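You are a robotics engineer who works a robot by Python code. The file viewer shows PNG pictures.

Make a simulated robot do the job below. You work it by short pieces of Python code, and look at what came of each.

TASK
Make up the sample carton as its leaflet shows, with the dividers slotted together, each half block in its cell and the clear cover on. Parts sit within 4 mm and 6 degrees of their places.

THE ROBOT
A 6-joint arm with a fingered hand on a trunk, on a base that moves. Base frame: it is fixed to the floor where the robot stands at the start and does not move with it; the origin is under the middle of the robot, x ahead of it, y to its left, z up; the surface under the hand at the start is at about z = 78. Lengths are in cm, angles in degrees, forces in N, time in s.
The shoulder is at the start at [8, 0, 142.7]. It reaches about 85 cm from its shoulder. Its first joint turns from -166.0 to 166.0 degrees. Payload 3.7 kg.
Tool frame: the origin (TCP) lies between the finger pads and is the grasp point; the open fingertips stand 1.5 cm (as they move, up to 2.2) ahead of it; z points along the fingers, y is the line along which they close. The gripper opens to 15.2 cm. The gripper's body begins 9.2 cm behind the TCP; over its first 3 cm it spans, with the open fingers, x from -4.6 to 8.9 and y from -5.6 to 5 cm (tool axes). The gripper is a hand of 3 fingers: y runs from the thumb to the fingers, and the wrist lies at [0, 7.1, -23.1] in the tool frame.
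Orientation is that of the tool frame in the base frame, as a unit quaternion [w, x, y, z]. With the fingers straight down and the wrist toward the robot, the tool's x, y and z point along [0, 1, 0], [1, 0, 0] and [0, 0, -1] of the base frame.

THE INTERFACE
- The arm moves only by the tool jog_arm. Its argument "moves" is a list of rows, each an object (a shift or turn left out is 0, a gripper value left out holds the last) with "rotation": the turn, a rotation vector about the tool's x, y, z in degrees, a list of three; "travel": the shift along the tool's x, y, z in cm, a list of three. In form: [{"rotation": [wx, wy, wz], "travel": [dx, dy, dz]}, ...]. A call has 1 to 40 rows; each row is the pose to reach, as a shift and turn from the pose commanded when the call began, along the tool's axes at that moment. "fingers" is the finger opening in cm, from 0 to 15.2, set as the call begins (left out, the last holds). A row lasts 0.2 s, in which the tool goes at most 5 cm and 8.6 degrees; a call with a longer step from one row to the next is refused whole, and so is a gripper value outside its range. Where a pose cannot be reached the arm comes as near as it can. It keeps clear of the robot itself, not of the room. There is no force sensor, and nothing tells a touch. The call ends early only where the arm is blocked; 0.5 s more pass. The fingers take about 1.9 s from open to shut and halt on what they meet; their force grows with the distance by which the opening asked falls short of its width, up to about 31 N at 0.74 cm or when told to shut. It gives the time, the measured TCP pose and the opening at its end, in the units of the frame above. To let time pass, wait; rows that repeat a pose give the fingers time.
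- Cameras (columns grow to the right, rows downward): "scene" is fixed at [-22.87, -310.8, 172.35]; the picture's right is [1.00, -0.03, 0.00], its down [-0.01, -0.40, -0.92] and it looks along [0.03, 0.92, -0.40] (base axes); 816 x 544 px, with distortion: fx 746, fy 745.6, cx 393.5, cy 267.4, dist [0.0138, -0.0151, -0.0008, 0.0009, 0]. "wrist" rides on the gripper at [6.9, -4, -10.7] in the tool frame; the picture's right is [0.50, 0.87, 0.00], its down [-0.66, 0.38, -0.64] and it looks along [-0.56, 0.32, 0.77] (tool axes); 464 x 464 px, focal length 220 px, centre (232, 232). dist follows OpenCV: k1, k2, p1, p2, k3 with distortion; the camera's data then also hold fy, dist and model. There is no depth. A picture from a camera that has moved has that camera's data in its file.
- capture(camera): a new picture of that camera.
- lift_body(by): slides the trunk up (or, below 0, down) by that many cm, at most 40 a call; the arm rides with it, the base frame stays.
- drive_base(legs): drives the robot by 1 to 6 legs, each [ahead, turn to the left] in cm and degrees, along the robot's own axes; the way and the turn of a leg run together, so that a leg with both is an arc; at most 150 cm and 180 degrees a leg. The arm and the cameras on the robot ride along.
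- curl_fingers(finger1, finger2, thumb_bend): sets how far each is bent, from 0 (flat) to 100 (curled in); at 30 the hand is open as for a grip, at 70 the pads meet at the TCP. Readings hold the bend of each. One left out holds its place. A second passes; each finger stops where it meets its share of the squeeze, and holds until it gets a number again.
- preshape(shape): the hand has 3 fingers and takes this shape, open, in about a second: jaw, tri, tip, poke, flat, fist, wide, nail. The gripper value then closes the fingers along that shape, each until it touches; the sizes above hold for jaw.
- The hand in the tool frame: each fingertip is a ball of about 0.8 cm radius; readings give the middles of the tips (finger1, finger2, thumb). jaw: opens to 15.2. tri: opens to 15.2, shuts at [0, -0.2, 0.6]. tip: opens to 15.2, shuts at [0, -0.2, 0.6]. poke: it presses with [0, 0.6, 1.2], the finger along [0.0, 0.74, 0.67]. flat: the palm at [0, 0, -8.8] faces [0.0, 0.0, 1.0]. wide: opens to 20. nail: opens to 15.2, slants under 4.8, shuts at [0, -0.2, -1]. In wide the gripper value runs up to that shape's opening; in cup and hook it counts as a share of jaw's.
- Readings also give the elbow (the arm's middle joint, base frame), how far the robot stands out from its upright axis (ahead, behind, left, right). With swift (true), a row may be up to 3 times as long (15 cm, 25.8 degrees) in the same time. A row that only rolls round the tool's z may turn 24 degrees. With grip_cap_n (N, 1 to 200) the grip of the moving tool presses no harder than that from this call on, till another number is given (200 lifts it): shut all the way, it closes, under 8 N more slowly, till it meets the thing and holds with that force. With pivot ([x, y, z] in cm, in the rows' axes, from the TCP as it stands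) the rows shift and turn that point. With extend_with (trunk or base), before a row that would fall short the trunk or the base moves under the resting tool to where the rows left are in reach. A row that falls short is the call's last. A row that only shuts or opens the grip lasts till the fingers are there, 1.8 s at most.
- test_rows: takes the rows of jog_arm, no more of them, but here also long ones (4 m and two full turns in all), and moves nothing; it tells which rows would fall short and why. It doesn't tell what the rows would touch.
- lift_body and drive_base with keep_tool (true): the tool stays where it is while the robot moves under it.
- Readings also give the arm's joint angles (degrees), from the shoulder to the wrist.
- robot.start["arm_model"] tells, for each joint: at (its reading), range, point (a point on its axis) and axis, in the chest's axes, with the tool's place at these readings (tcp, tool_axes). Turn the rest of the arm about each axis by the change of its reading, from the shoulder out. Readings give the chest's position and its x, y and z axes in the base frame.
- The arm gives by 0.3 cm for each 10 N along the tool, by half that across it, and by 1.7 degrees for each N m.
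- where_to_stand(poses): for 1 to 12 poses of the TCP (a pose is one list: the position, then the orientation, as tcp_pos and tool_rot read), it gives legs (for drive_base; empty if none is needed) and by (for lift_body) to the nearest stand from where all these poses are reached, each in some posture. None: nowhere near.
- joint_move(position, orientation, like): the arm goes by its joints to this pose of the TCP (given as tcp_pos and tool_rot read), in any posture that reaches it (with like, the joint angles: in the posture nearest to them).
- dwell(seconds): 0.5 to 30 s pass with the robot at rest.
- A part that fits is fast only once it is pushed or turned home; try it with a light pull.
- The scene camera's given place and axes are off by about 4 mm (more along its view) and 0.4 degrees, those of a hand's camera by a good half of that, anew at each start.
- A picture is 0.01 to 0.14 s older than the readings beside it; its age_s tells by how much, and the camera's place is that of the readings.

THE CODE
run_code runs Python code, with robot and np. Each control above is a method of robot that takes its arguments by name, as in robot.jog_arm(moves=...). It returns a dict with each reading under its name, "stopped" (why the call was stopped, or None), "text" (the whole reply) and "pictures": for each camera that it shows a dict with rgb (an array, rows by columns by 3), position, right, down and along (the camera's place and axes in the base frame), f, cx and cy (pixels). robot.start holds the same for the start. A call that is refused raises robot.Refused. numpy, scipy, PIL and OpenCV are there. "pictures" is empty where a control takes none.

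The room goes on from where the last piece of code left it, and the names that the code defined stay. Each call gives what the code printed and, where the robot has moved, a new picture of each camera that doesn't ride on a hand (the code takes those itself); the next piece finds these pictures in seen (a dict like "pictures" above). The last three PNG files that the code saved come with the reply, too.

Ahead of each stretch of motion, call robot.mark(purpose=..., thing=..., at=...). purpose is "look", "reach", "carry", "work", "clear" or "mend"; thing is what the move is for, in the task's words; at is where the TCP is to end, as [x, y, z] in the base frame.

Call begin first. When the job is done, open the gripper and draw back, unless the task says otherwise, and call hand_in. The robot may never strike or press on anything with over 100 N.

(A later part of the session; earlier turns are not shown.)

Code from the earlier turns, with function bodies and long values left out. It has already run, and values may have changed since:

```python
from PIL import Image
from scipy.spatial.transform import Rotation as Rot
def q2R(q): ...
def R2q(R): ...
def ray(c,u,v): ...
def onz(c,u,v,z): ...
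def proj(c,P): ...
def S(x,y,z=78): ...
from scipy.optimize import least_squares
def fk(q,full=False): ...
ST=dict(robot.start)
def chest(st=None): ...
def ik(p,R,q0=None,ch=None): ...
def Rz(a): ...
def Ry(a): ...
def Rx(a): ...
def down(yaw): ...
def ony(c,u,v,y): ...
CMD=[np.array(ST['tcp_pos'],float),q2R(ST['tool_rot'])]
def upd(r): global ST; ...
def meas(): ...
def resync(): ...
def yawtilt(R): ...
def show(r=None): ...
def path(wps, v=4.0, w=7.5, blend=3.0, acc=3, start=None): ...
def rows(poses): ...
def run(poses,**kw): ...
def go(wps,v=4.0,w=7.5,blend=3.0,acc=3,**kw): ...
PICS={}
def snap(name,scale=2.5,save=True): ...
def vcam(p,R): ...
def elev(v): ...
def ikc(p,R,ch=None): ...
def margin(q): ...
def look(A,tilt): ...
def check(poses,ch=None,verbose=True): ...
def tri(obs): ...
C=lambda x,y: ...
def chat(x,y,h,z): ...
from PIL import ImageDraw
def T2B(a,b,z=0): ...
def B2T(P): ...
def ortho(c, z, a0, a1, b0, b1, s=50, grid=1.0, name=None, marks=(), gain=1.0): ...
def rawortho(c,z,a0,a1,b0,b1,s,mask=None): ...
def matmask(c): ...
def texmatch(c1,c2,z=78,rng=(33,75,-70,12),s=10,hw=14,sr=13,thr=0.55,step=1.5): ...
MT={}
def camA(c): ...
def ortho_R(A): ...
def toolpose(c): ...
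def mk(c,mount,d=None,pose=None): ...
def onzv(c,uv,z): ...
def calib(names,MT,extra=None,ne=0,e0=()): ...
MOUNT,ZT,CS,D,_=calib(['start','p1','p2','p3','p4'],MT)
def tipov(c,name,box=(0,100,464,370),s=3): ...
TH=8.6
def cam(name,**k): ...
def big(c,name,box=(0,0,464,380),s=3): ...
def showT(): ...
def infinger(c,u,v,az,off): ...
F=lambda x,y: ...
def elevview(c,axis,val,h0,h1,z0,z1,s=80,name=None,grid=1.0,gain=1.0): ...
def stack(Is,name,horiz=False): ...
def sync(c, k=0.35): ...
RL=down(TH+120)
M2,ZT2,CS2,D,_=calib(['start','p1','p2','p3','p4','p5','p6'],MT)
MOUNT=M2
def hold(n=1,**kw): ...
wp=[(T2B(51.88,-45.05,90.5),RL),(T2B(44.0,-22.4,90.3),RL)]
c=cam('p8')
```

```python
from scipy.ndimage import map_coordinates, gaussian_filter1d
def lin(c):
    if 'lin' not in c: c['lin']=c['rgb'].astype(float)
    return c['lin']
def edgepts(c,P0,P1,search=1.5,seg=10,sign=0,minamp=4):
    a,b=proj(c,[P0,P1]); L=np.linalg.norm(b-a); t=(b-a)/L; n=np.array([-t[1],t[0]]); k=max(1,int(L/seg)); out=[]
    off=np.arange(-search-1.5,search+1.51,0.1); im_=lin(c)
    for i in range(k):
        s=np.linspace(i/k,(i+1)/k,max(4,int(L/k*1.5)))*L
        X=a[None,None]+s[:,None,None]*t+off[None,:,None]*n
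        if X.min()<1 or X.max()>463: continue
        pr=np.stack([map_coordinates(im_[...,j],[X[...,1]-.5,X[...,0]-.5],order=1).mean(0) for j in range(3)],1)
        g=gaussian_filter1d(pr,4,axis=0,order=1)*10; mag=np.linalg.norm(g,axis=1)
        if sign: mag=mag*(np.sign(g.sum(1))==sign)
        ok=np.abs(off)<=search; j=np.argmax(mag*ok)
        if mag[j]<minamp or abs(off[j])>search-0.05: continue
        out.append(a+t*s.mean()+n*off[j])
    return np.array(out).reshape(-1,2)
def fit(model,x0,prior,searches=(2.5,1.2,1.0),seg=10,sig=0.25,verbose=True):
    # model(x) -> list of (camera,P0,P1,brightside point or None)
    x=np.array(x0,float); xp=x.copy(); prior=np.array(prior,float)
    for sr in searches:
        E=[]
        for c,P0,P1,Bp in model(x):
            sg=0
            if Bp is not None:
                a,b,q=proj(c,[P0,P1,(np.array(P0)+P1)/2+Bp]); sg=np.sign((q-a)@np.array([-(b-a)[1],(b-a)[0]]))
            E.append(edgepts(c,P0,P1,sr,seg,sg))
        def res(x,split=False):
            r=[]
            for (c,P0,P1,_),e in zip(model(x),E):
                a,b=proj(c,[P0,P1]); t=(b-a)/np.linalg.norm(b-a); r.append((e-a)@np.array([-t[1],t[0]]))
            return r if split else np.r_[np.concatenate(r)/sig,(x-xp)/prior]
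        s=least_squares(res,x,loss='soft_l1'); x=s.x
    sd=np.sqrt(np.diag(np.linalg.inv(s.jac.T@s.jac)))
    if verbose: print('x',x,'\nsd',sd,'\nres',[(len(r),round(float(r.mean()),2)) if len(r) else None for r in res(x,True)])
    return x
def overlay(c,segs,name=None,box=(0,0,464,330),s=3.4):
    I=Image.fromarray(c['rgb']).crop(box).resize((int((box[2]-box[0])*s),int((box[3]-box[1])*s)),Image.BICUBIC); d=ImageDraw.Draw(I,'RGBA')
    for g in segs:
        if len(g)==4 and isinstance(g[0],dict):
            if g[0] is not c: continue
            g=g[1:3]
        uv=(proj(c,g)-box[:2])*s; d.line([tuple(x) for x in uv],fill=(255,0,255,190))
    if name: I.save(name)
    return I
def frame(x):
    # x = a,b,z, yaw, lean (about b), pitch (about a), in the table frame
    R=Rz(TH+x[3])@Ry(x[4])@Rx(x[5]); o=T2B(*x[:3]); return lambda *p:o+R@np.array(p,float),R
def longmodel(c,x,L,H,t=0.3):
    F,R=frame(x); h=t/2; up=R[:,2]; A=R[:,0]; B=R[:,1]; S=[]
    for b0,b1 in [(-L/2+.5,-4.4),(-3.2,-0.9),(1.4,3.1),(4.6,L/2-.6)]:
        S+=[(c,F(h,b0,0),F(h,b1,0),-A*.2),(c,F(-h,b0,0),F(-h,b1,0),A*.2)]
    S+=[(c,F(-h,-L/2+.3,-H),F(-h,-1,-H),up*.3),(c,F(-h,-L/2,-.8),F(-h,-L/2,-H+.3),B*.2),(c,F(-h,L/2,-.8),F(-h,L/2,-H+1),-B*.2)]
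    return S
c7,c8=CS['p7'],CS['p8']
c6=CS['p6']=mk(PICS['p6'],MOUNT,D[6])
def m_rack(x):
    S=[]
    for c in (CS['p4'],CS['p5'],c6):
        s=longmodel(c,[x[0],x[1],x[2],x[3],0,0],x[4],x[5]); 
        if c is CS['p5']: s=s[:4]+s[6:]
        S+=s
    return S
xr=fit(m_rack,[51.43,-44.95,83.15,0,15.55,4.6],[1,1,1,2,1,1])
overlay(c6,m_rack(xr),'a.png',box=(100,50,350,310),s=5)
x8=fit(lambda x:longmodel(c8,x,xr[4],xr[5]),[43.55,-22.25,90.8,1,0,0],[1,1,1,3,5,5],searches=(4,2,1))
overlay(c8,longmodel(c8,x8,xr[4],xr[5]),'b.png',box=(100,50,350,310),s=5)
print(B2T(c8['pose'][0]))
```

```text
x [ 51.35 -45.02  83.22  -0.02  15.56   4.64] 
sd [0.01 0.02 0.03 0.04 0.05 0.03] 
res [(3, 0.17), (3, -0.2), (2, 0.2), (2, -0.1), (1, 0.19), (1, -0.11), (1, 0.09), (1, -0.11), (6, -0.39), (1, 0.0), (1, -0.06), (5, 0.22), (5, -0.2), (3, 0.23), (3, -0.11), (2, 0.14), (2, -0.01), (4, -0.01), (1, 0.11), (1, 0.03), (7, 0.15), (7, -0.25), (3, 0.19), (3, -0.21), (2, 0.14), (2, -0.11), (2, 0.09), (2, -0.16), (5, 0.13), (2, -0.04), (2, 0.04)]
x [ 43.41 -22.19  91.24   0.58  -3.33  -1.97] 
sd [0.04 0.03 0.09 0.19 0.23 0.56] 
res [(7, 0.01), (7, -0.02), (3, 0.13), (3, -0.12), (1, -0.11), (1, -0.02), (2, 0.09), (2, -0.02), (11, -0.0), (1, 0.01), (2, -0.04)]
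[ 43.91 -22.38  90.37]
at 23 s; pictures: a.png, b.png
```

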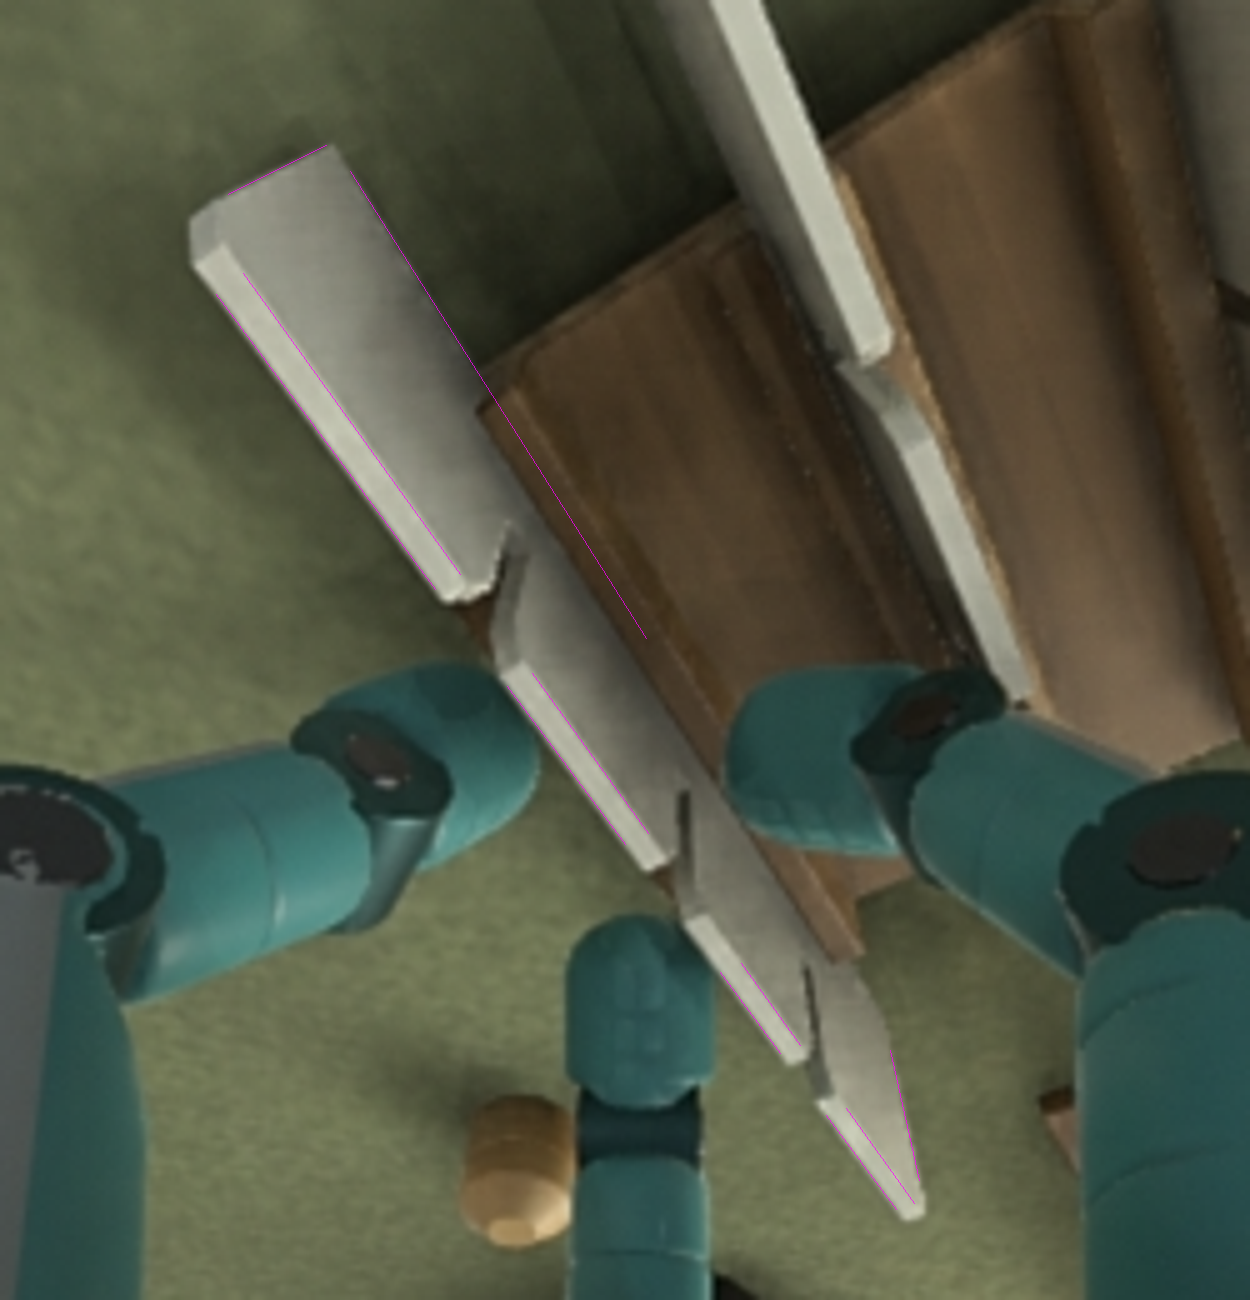

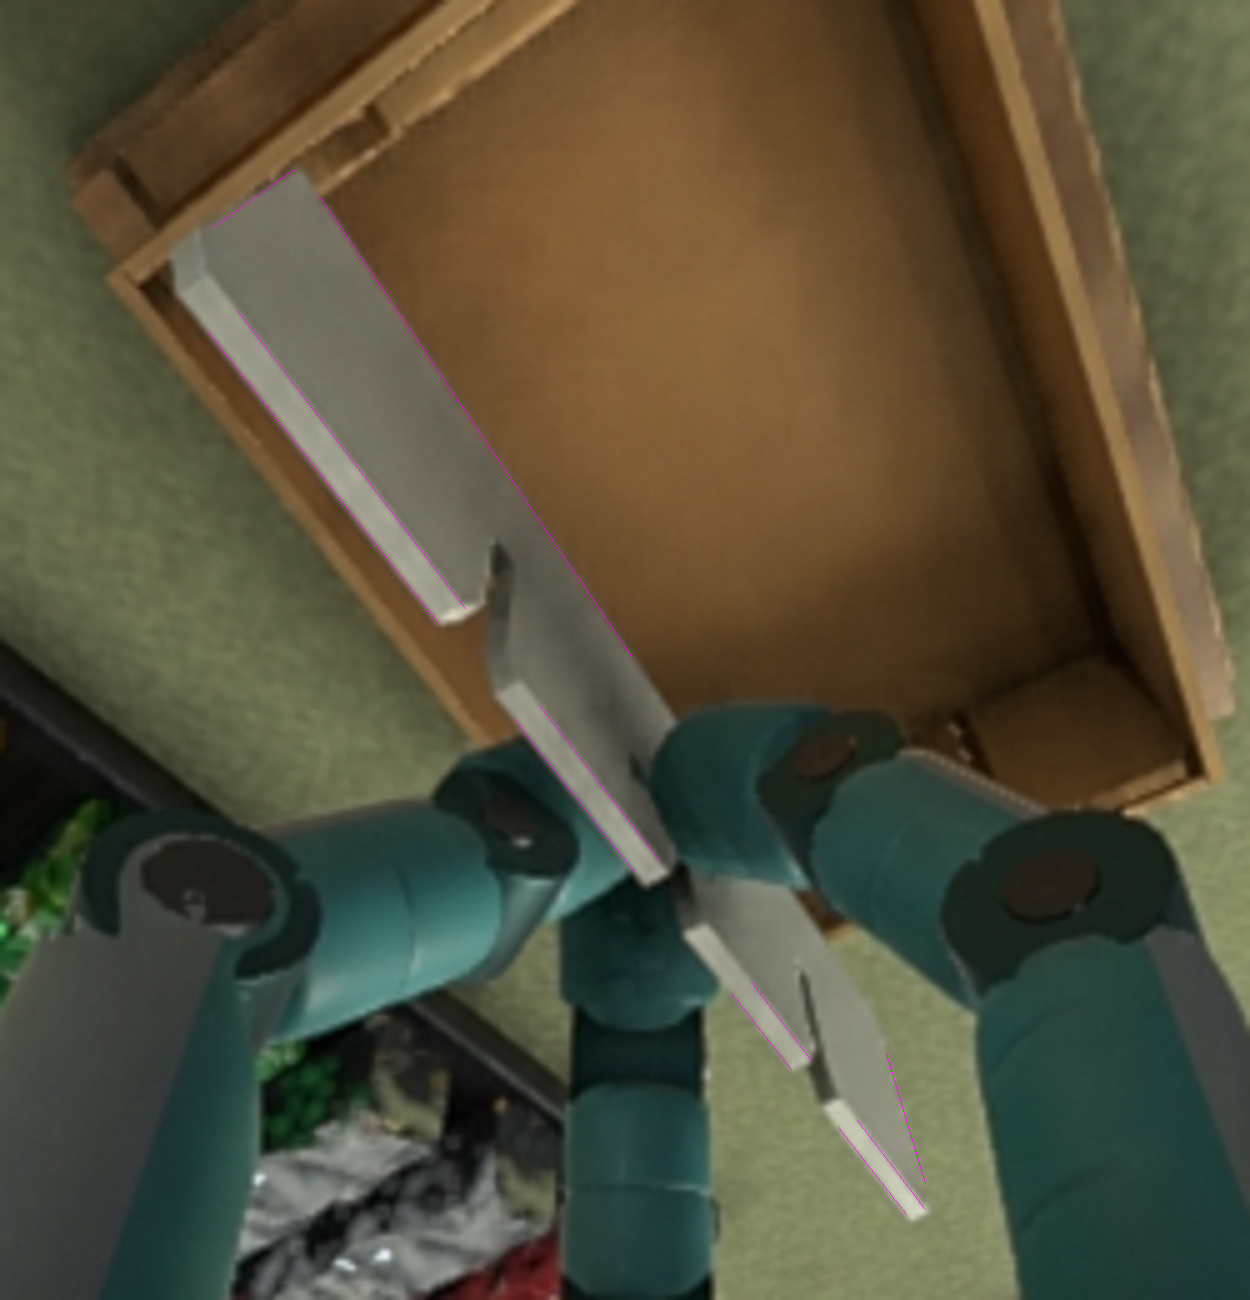

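```python
def longmodel(c,x,L,H,mw=0.43,ec=0.25,t=0.33,bot=(-7.4,-1),skip=()):
    F,R=frame(x); h=t/2; up=R[:,2]; A=R[:,0]; B=R[:,1]; S=[]
    for b0,b1 in [(-L/2+.5,-4.4),(-3.2,-0.9),(1.4,3.1),(4.6,L/2-.6)]:
        S+=[(c,F(h,b0,0),F(h,b1,0),-A*.2),(c,F(-h,b0,0),F(-h,b1,0),A*.2)]
    S+=[(c,F(-.15,bot[0],-H),F(-.15,bot[1],-H),up*.3),(c,F(-.15,-L/2,-.8),F(-.15,-L/2,-H+.3),B*.2),(c,F(-.15,L/2,-.8),F(-.15,L/2,-H+1),-B*.2)]
    for b,sg in [(-L/2+ec,1),(-3.8-mw,-1),(-3.8+mw,1),(-mw,-1),(3.8-mw,-1),(3.8+mw,1),(L/2-ec,-1)]:
        S.append((c,F(-.1,b,0),F(.1,b,0),B*.2*sg))
    return [s for i,s in enumerate(S) if i not in skip]
def m_rack(x):
    S=[]
    for c in (CS['p4'],CS['p5'],c6):
        S+=longmodel(c,[x[0],x[1],x[2],x[3],0,0],x[4],x[5],x[6],x[7],bot=(-7.4,-5.5),skip=(4,5,14,15,16) if c is CS['p5'] else ())
    return S
xr=fit(m_rack,list(xr)+[.43,.25],[1,1,1,2,1,1,.2,.2],searches=(1.5,1))
LD=tuple(xr[4:8])
x7=fit(lambda x:longmodel(c7,x,*LD,bot=(-7.4,-5.5)),list(xr[:4])+[0,0],[1,1,1,3,5,5],searches=(3,2,1)); print(B2T(c7['pose'][0]))
x8=fit(lambda x:longmodel(c8,x,*LD),x8,[1,1,1,3,5,5],searches=(3,2,1))
overlay(c8,longmodel(c8,x8,*LD),'b.png',box=(100,50,350,310),s=5)
def rim(c,x,which,W=11.7,L=16.3,t=0.3):
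    F,R=frame([x[0],x[1],x[2],x[3],0,0]); A=R[:,0];B=R[:,1]; S=[]
    for side,io,s0,s1 in which:
        k=0 if io=='o' else t; sg=1 if io=='o' else -1
        if side=='far': S.append((c,F(W/2-k,s0,0),F(W/2-k,s1,0),-A*.2*sg))
        if side=='near': S.append((c,F(-W/2+k,s0,0),F(-W/2+k,s1,0),A*.2*sg))
        if side=='left': S.append((c,F(s0,L/2-k,0),F(s1,L/2-k,0),-B*.2*sg))
        if side=='right': S.append((c,F(s0,-L/2+k,0),F(s1,-L/2+k,0),B*.2*sg))
    return S
W8=[('far','o',-7.8,0),('far','i',-7.5,0),('near','o',-7,6),('near','i',-7,7.5),('right','o',-5,5.5),('right','i',-5,1.5),('left','i',-5.4,-4.3)]
xc=fit(lambda x:[(s[0],s[1],s[2],None) if i in(0,) else s for i,s in enumerate(rim(c8,x,W8))],[41.9,-22.48,83.65,0],[1,1,1,2],searches=(1.5,1))
overlay(c8,rim(c8,xc,W8),'a.png',box=(100,0,360,230),s=5)
```

```text
x [ 51.36 -44.99  83.21  -0.04  15.61   4.62   0.42   0.26] 
sd [0.01 0.01 0.02 0.03 0.03 0.03 0.01 0.01] 
res [(3, 0.03), (3, -0.0), (2, 0.04), (2, -0.01), (1, 0.09), (1, -0.01), (1, -0.01), (1, -0.01), (1, 0.02), (1, 0.0), (1, -0.28), (1, 0.48), None, (1, 0.29), (1, -0.42), (1, 0.09), (1, 0.1), (1, 0.1), (5, -0.01), (5, 0.03), (3, 0.0), (3, 0.07), (2, -0.06), (2, 0.04), (3, -0.07), (1, 0.1), (1, 0.01), (1, -0.03), None, (1, -0.1), (1, 0.01), (7, -0.13), (7, 0.09), (3, -0.07), (3, 0.09), (1, -0.11), (2, 0.09), (2, -0.12), (2, -0.02), (3, 0.04), (2, -0.05), (2, 0.01), (1, -0.04), (1, -0.24), (1, -0.09), (1, 0.49), (1, 0.01), (1, -0.17), (1, 0.02)]
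x [ 51.35 -45.    83.21  -0.27  -1.14   0.13] 
sd [0.01 0.01 0.01 0.06 0.12 0.13] 
res [(7, -0.13), (7, 0.13), (3, -0.13), (3, 0.11), (1, -0.1), (1, 0.1), (2, -0.05), (2, 0.05), (3, 0.01), (2, -0.01), (2, 0.0), (1, 0.11), (1, -0.21), (1, -0.21), (1, 0.28), (1, 0.09), (1, -0.11), (1, -0.01)]
[ 51.74 -45.15  82.59]
x [ 43.51 -22.22  91.     0.93  -2.77  -0.96] 
sd [0.01 0.01 0.02 0.06 0.09 0.12] 
res [(7, -0.19), (7, 0.16), (3, -0.06), (3, 0.1), (1, -0.3), (1, 0.2), (2, -0.11), (2, 0.19), (10, 0.02), (2, -0.03), (2, 0.1), (1, 0.07), (1, -0.12), (1, -0.22), (1, 0.29), (1, 0.2), (1, -0.3), (1, 0.01)]
x [ 41.88 -22.48  83.66  -0.04] 
sd [0.   0.   0.01 0.04] 
res [(10, -0.06), (10, 0.05), (18, 0.14), (20, -0.12), (15, -0.04), (10, 0.01), (1, -0.41)]
at 23 s; pictures: b.png, a.png
```

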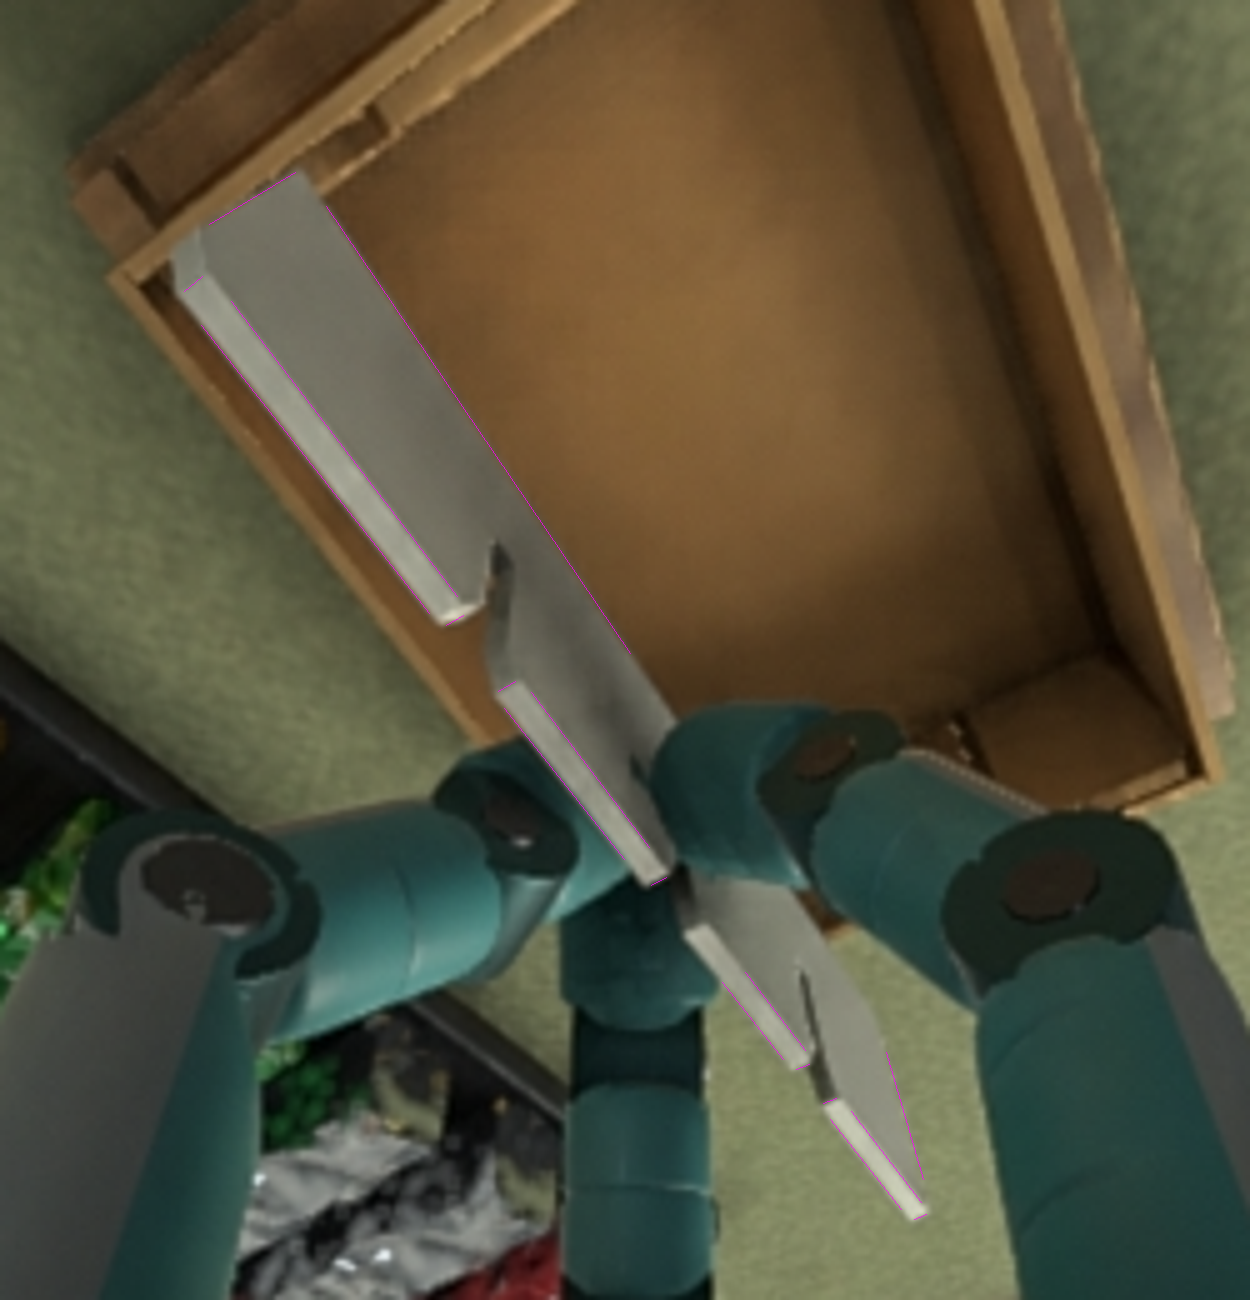

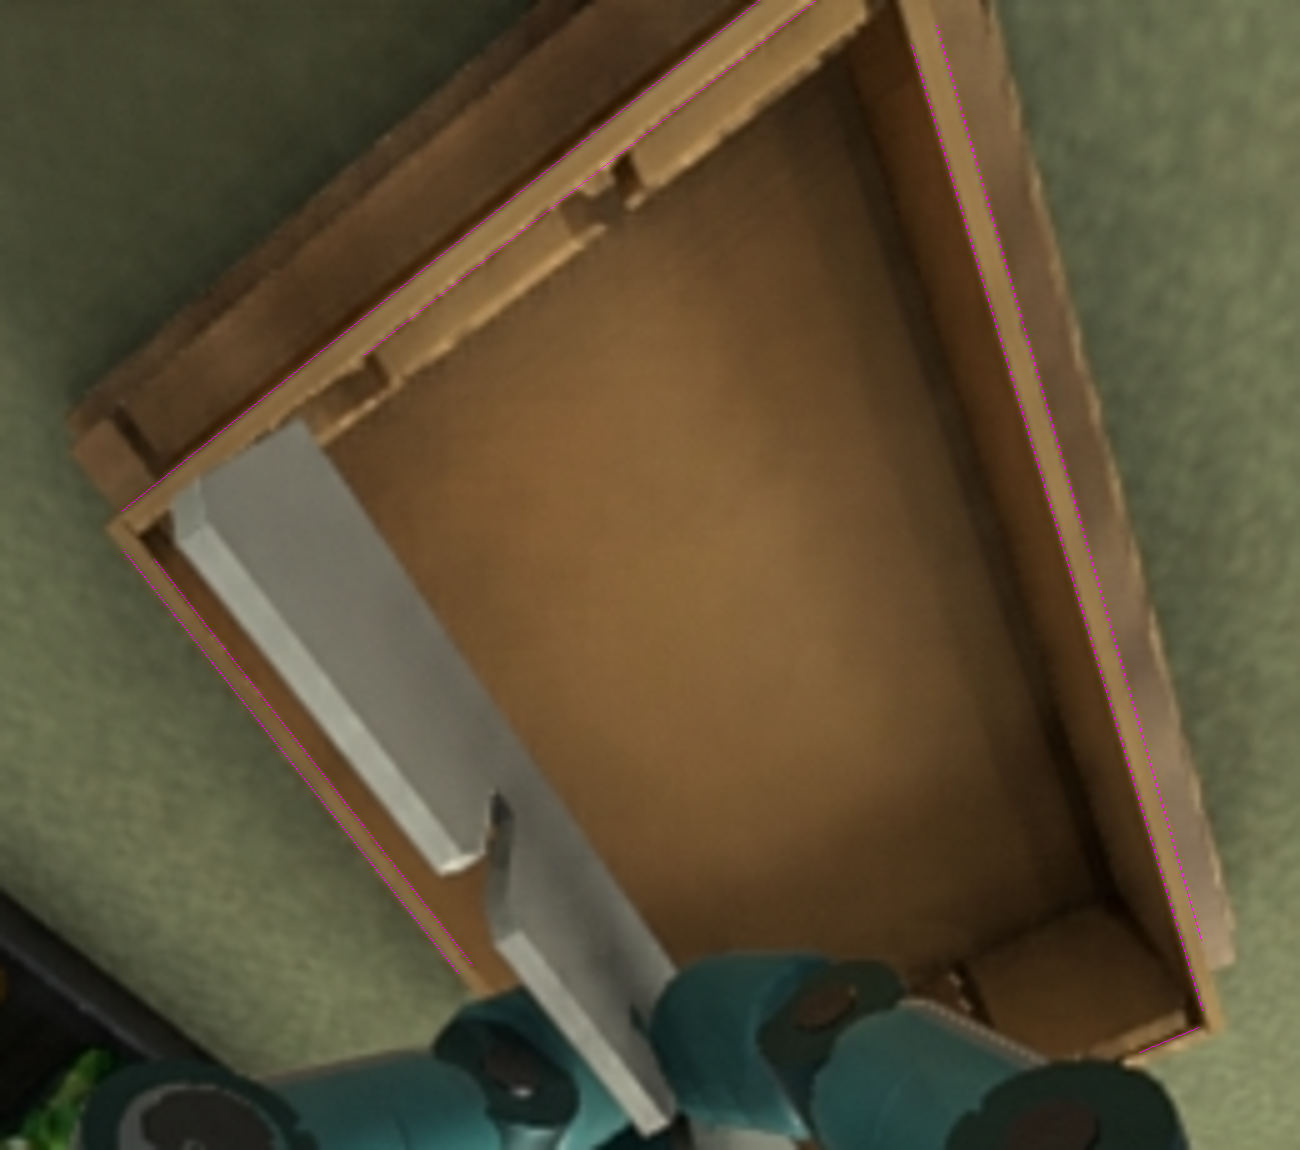

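```python
def grip_of(c,x):
    # tool pose in the part's frame
    F,Rp=frame(x); p,R=c['pose']; return Rp.T@(p-F(0,0,0)),Rp.T@R
def tool_for(g,x,at=(0,0,0)):
    # tool pose that puts the part's point 'at' to x[:3], turned as x[3:]
    F,Rp=frame(x); o=F(0,0,0)-Rp@np.array(at,float); return o+Rp@g[0],Rp@g[1]
def part_now(g,c):
    p,R=c['pose']; Rp=R@g[1].T; o=p-Rp@g[0]; e=Rot.from_matrix(Rz(-TH)@Rp).as_euler('ZYX',degrees=True); return np.r_[B2T(o),e]
G=grip_of(c8,x8); sync(c8,1)
LL,LH=15.6,4.62; RC=(0,-LL/2,-LH)
go([tool_for(G,[xc[0]+1.9,xc[1]-7.85+0.15,xc[2]+0.4,xc[3],0,2.5],RC)],v=1.2,w=3); showT()
c9=cam('p9')
x9=fit(lambda x:longmodel(c9,x,*LD),part_now(G,c9),[1,1,1,3,5,5],searches=(3,2,1))
W9=[('far','o',-7.8,-4),('near','o',-5,2),('near','i',-5,2),('right','o',-3,1.5),('right','i',-3,1.2),('right','o',4.5,5.5)]
xc9=fit(lambda x:rim(c9,x,W9),xc,[.3,.3,.1,.3],searches=(2,1))
overlay(c9,rim(c9,xc9,W9)+longmodel(c9,x9,*LD),'a.png',box=(80,0,400,310),s=4.2)
print('pred',part_now(G,c9),'corner',B2T(frame(x9)[0](*RC)),B2T(frame(x9)[0](0,LL/2,-LH)))
```

```text
t 24.3 stop None p [ 47.25 -15.91  88.23] d [ 0.2  -0.06 -0.13] yaw 127.7 zax [-3.32  2.98] dR [-0.2   0.13  0.17] open 0.11 q [-63.8, -2.6, 0.0, 96.9, -33.1, -80.8, -112.4] elb [18.48, -17.82, 113.52]
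T meas [ 44.34 -22.8   88.23] cmd [ 44.15 -22.71  88.36] tips [[43.31, -22.81, 87.72], [44.7, -22.23, 87.72], [44.7, -23.33, 87.72]] bend [69.0, 71.0, 70.0]
x [ 43.9  -22.61  88.95   0.09   0.05   2.13] 
sd [0.01 0.01 0.02 0.06 0.08 0.15] 
res [(7, -0.15), (7, 0.15), (3, -0.09), (3, 0.08), (1, -0.12), (1, 0.09), (2, -0.11), (2, 0.09), (10, 0.01), (1, -0.15), (2, -0.01), (1, -0.02), (1, -0.16), (1, -0.16), (1, 0.55), (1, 0.24), (1, -0.16), (1, -0.18)]
x [ 42.01 -22.48  83.57  -0.12] 
sd [0.01 0.   0.01 0.08] 
res [(6, 0.01), (11, 0.12), (11, -0.12), (9, -0.04), (8, 0.12), (1, -0.48)]
pred [ 43.91 -22.61  88.93   0.13   0.18   2.31] corner [ 43.91 -30.24  84.05] [ 43.88 -14.65  84.62]
at 24 s; pictures: scene, a.png
```

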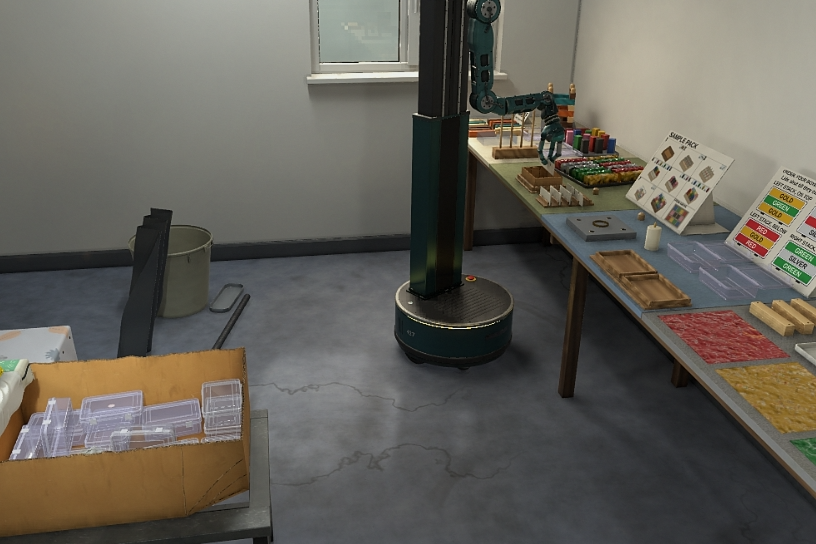

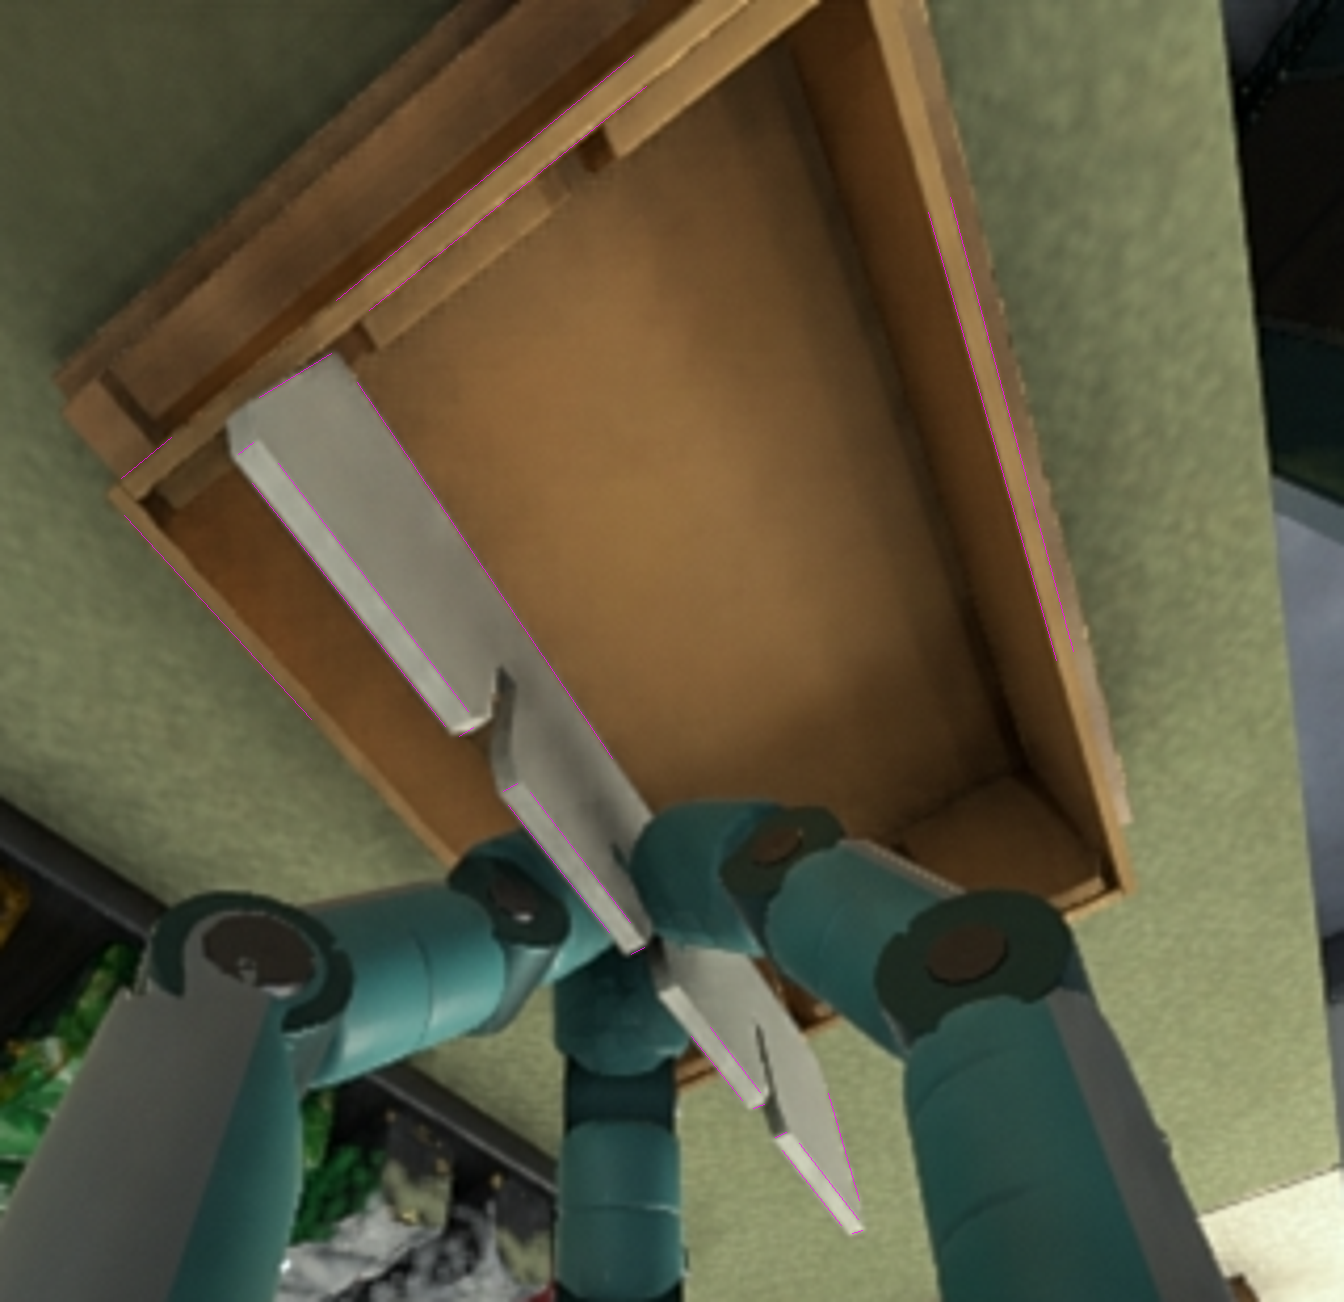

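```python
def slide_long(G,xc,da,upto=2.2):
    a=xc[0]+da; bw=xc[1]-7.85; z=xc[2]; y=xc[3]
    P=[tool_for(G,[a,bw+g,z-d,y,0,pt],RC) for g,d,pt in [(0.11,-0.15,2.3),(0.10,0.1,2.3),(0.06,0.3,2.3),(0.02,0.45,2.2),(0.02,0.6,1.8),(0.02,0.75,1.2),(0.04,1.0,0.5),(0.05,1.4,0),(0.05,1.85,0),(0.05,upto,0)]]
    return P
G=grip_of(c9,x9); sync(c9,1)
robot.mark(purpose='carry',thing='long divider',at=list(tool_for(G,[xc9[0]+1.9,xc9[1],xc9[2]-0.3,0,0,0])[0]))
run(slide_long(G,xc9,1.9)); showT()
c10=cam('p10')
x10=fit(lambda x:longmodel(c10,x,*LD,bot=(-6.5,-1),skip=(9,10)),part_now(G,c10),[1,1,1,3,5,5],searches=(3,2,1))
xc10=fit(lambda x:rim(c10,x,W9),xc9,[.3,.3,.1,.3],searches=(2,1))
overlay(c10,rim(c10,xc10,W9)+longmodel(c10,x10,*LD),'a.png',box=(80,0,400,310),s=4.2)
print('pred',part_now(G,c10))
```

```text
t 26.6 stop None p [ 47.13 -15.73  85.3 ] d [-0.05  0.02 -0.01] yaw 127.6 zax [-3.09  0.89] dR [0.   0.12 0.16] open 0.1 q [-65.7, -1.7, 0.0, 89.0, -36.2, -76.3, -106.9] elb [19.02, -17.65, 113.46]
T meas [ 44.25 -22.6   85.3 ] cmd [ 44.29 -22.63  85.31] tips [[43.22, -22.63, 84.79], [44.61, -22.05, 84.77], [44.61, -23.16, 84.81]] bend [69.0, 71.0, 70.0]
x [ 43.85 -22.52  85.98   0.19  -0.12   0.09] 
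sd [0.01 0.01 0.02 0.08 0.1  0.19] 
res [(7, -0.09), (7, 0.11), (3, -0.13), (3, 0.01), (1, 0.1), (1, 0.1), (2, -0.15), (2, 0.1), (8, 0.01), (1, 0.1), (1, -0.19), (1, -0.09), (1, 0.42), (1, 0.02), (1, -0.18), (1, 0.02)]
x [ 41.91 -22.57  83.58   0.02] 
sd [0.01 0.   0.01 0.06] 
res [(7, 0.06), (7, 0.12), (12, -0.06), (11, -0.03), (10, 0.05), (1, -0.22)]
pred [ 43.85 -22.52  85.99   0.07   0.12  -0.01]
at 27 s; pictures: scene, a.png
```

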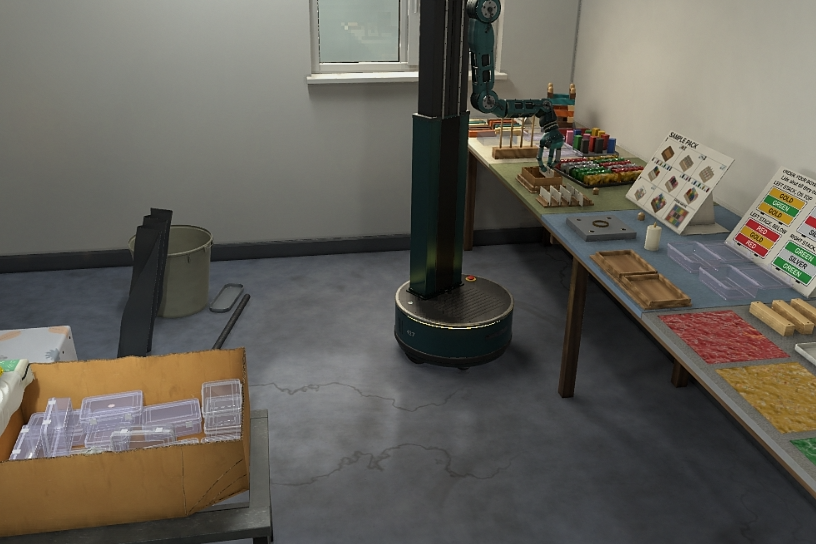

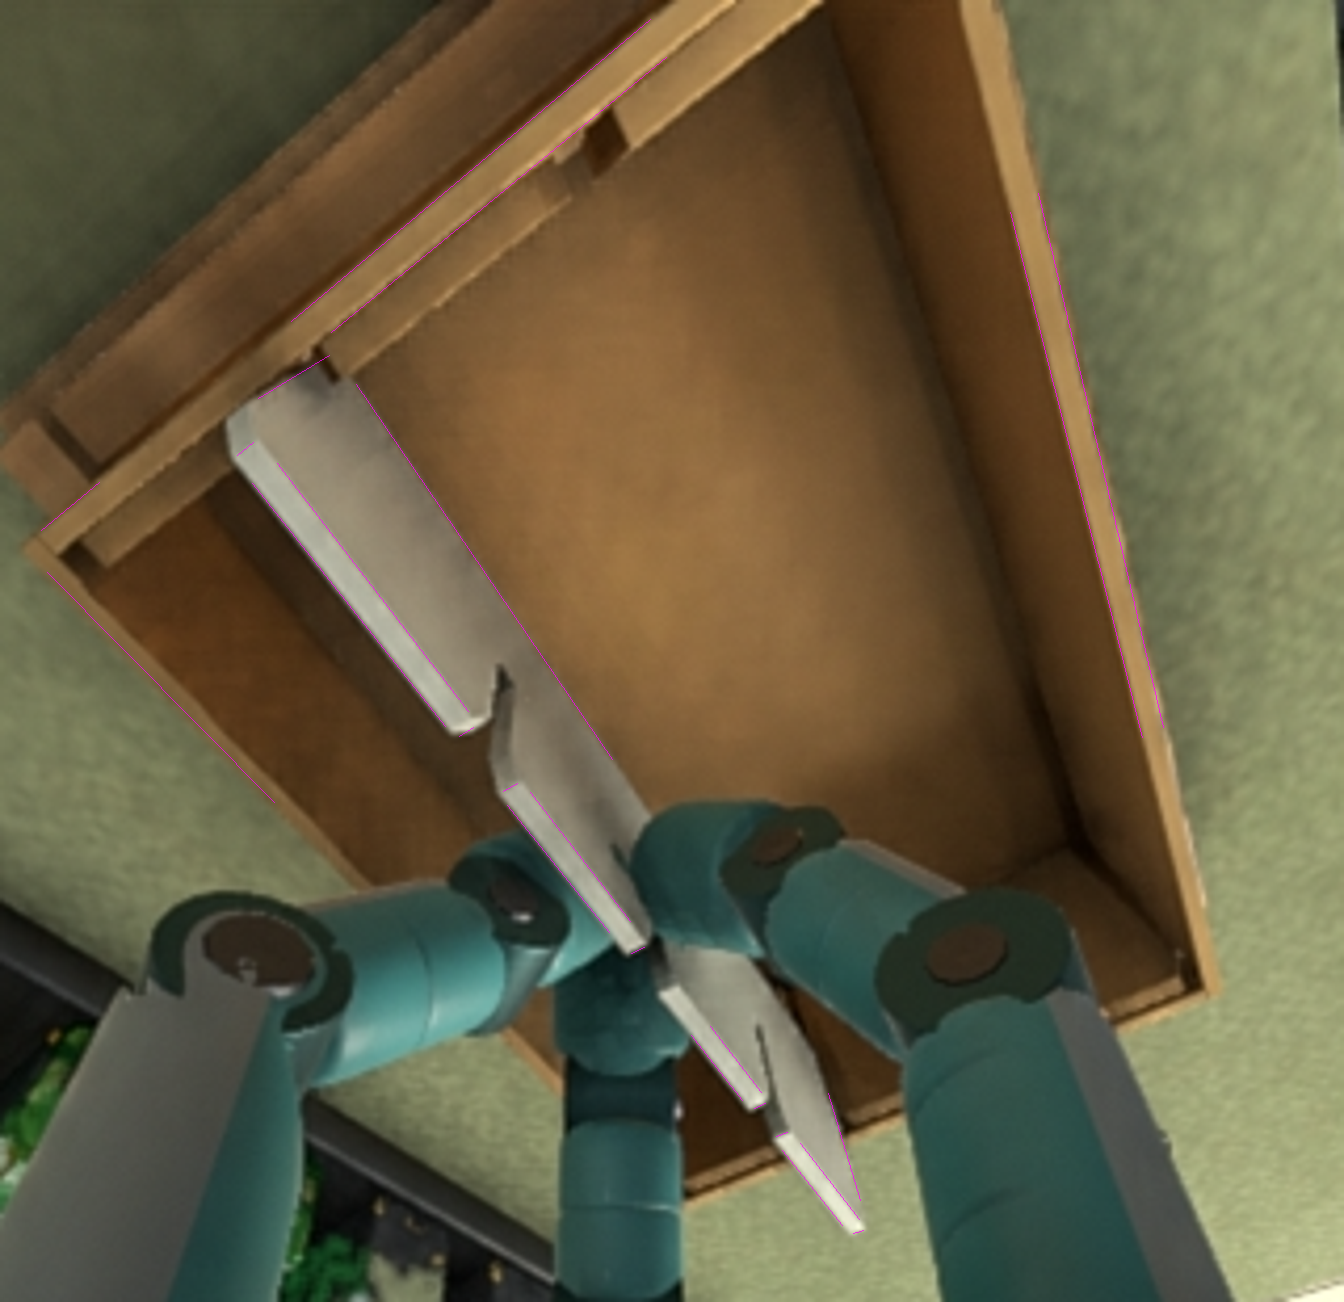

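```python
G=grip_of(c10,x10); sync(c10,1)
go([tool_for(G,[xc10[0]+1.9,xc10[1]+0.02,xc10[2]-0.45,xc10[3],0,0])],v=0.8); showT()
c11=cam('p11')
x11=fit(lambda x:longmodel(c11,x,*LD,bot=(-6.5,-1),skip=(9,10)),part_now(G,c11),[1,1,1,3,5,5],searches=(3,2,1))
xc11=fit(lambda x:rim(c11,x,W9[:1]+[('near','o',-1,4),('near','i',-1,4)]+W9[3:]),xc10,[.3,.3,.1,.3],searches=(2,1))
overlay(c11,longmodel(c11,x11,*LD),'a.png',box=(80,0,400,310),s=4.2)
print('pred',part_now(G,c11))
```

```text
t 28.0 stop None p [ 47.08 -15.67  82.7 ] d [0.   0.17 0.24] yaw 127.6 zax [-2.98  0.92] dR [ 0.17 -0.22  0.13] open 0.1 q [-65.8, -0.5, 0.0, 81.8, -37.3, -71.4, -103.1] elb [19.8, -17.48, 113.35]
T meas [ 44.21 -22.53  82.7 ] cmd [ 44.18 -22.7   82.46] tips [[43.18, -22.56, 82.19], [44.57, -21.99, 82.17], [44.57, -23.09, 82.21]] bend [69.0, 71.0, 70.0]
x [ 43.83 -22.5   83.43  -0.04  -0.19  -0.17] 
sd [0.01 0.01 0.02 0.09 0.12 0.22] 
res [(7, -0.07), (7, 0.12), (3, -0.19), (3, 0.0), (1, 0.1), (1, 0.0), (2, 0.1), (2, -0.15), (8, 0.12), (1, 0.11), (1, -0.67), (1, -0.07), (1, 0.44), (1, 0.09), (1, 0.0), (1, -0.15)]
x [ 41.91 -22.55  83.67   0.13] 
sd [0.01 0.   0.01 0.07] 
res [(3, 0.15), (7, 0.26), (7, -0.32), (12, -0.16), (12, 0.26), (2, -0.32)]
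pred [ 43.84 -22.48  83.36   0.2   -0.21   0.15]
at 28 s; pictures: scene, a.png
```

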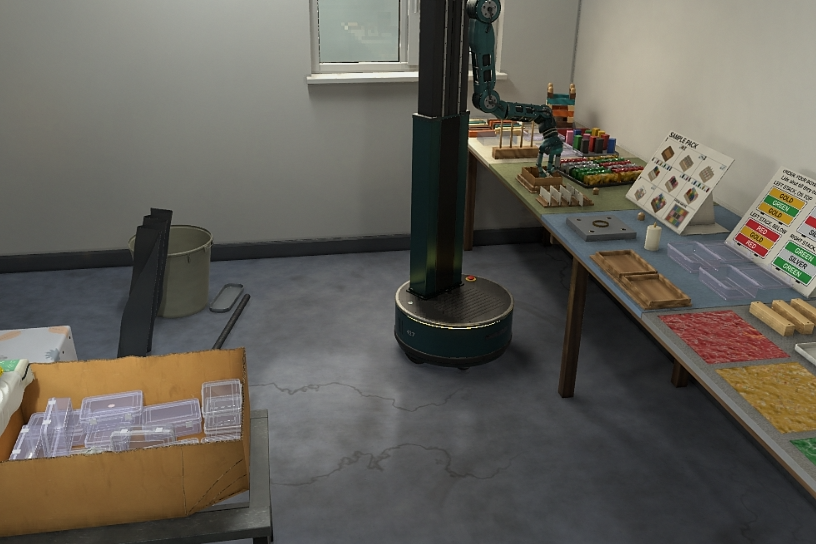

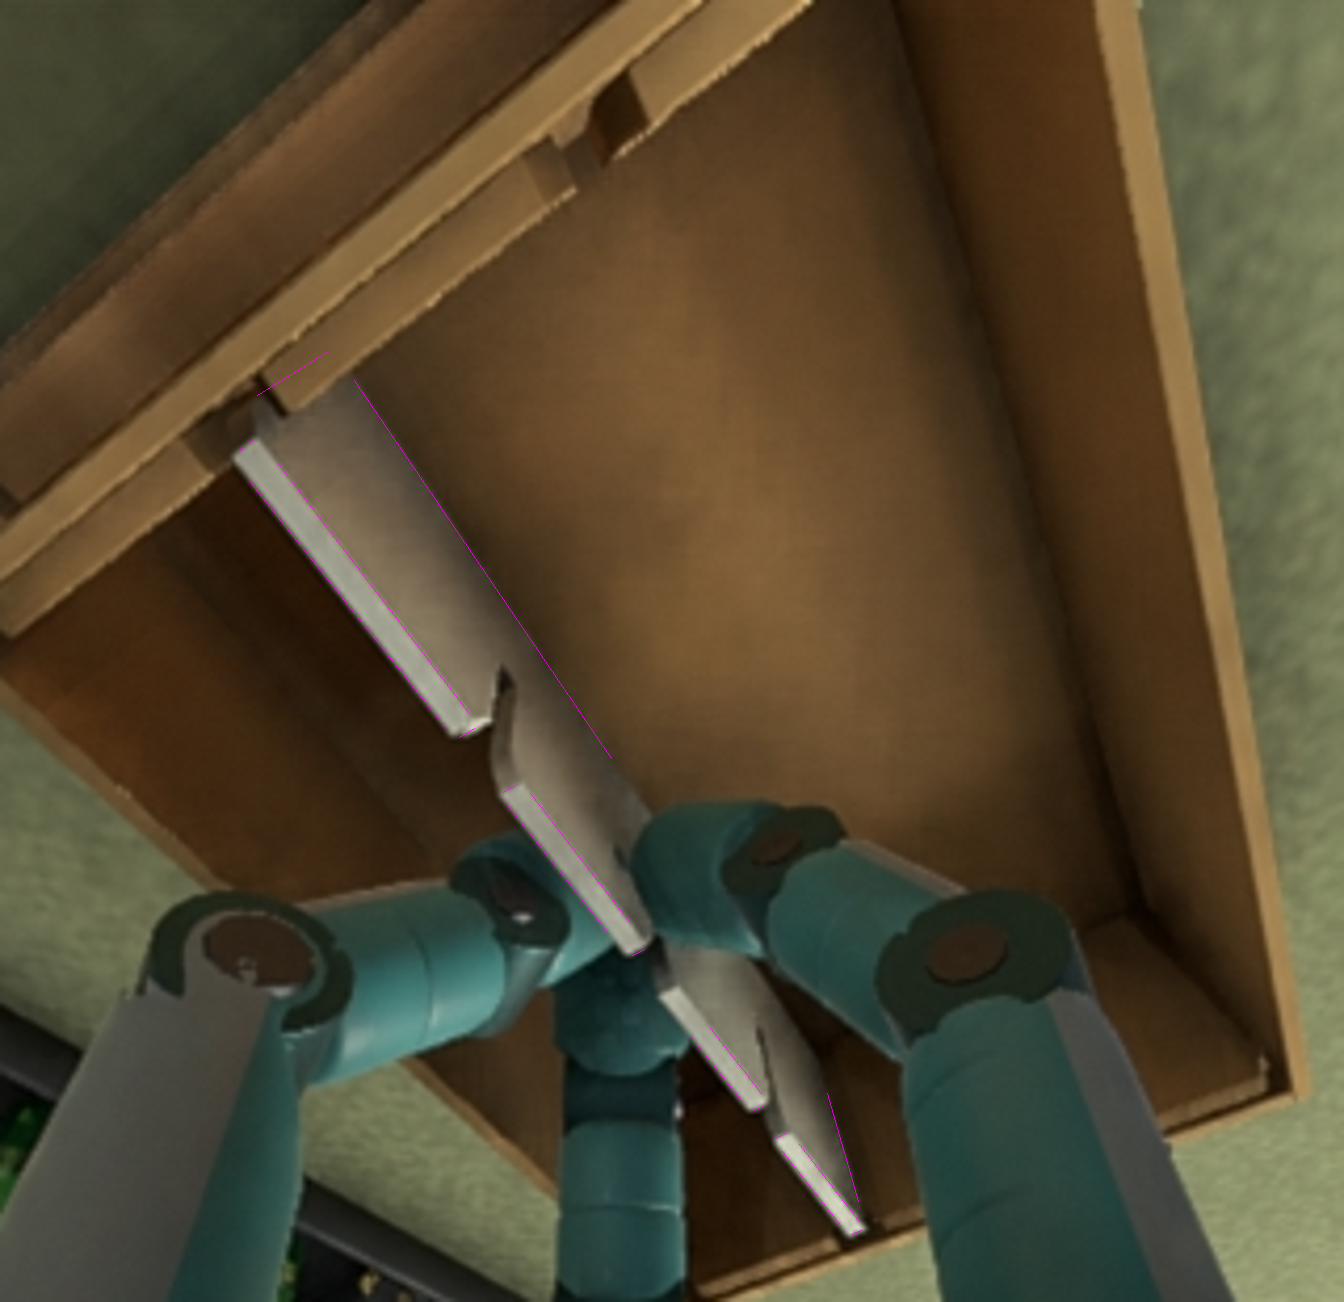

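```python
robot.mark(purpose='clear',thing='long divider',at=list(CMD[0]+[0,0,4]))
p,R=CMD
run([(p+[0,0,0.05],R)]*2,fingers=1.7)
robot.mark(purpose='reach',thing='long divider',at=list(T2B(47.78,-45,82.7)))
wp=[(p+[0,0,5],R),(T2B(47.78,-45,88),RL),(T2B(47.78,-45,85.8),RL)]
check(path(wp))
go(wp,v=3.5,blend=2.5,fingers=2.3); showT(); print(ST['fingertips'])
c=cam('p12')
x12=fit(lambda x:longmodel(c,x,*LD,bot=(-7.4,-5.5),skip=(4,5,14,15,16)),[47.35,-44.97,83.2,0,0,0],[1,1,.1,3,5,.1],searches=(4,2,1))
overlay(c,longmodel(c,x12,*LD,bot=(-7.4,-5.5)),'a.png',box=(80,0,464,330),s=3.6); print(B2T(c['pose'][0]))
```

```text
t 29.2 stop None p [ 47.1  -15.86  82.71] d [ 0.02 -0.02  0.2 ] yaw 127.3 zax [-3.05  0.78] dR [ 0.02 -0.14 -0.12] open 1.89 q [-65.8, -0.5, 0.0, 81.4, -37.6, -71.4, -102.6] elb [19.8, -17.48, 113.35]
n 9 min margin 29.3 at 7 dmax 52.7 end [ -28.   11.    0.   74.  -24.  -51. -141.]
t 31.9 stop None p [ 53.78 -37.33  85.83] d [-0.19  0.02  0.03] yaw 128.6 zax [0.22 0.08] dR [ 0.08 -0.22  0.04] open 2.32 q [-27.3, 10.4, 0.0, 74.8, -23.3, -51.1, -141.8] elb [25.7, -21.94, 114.48]
T meas [ 47.59 -44.95  85.83] cmd [ 47.78 -45.    85.8 ] tips [[45.68, -44.92, 85.24], [48.52, -43.23, 85.2], [48.59, -46.69, 85.25]] bend [64.0, 64.0, 64.0]
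[[1.64, 0.99, 0.58], [-1.66, 1.03, 0.63], [0.01, -2.0, 0.58]]
x [ 47.17 -45.05  83.18   1.94   1.4   -0.  ] 
sd [0.01 0.01 0.03 0.1  0.25 0.1 ] 
res [None, (2, 0.06), None, None, (2, 0.19), (2, -0.11), (3, 0.01), (1, 0.01), None, None, None, None, (1, 0.02)]
[ 47.54 -45.    85.83]
at 32 s; pictures: scene, a.png
```

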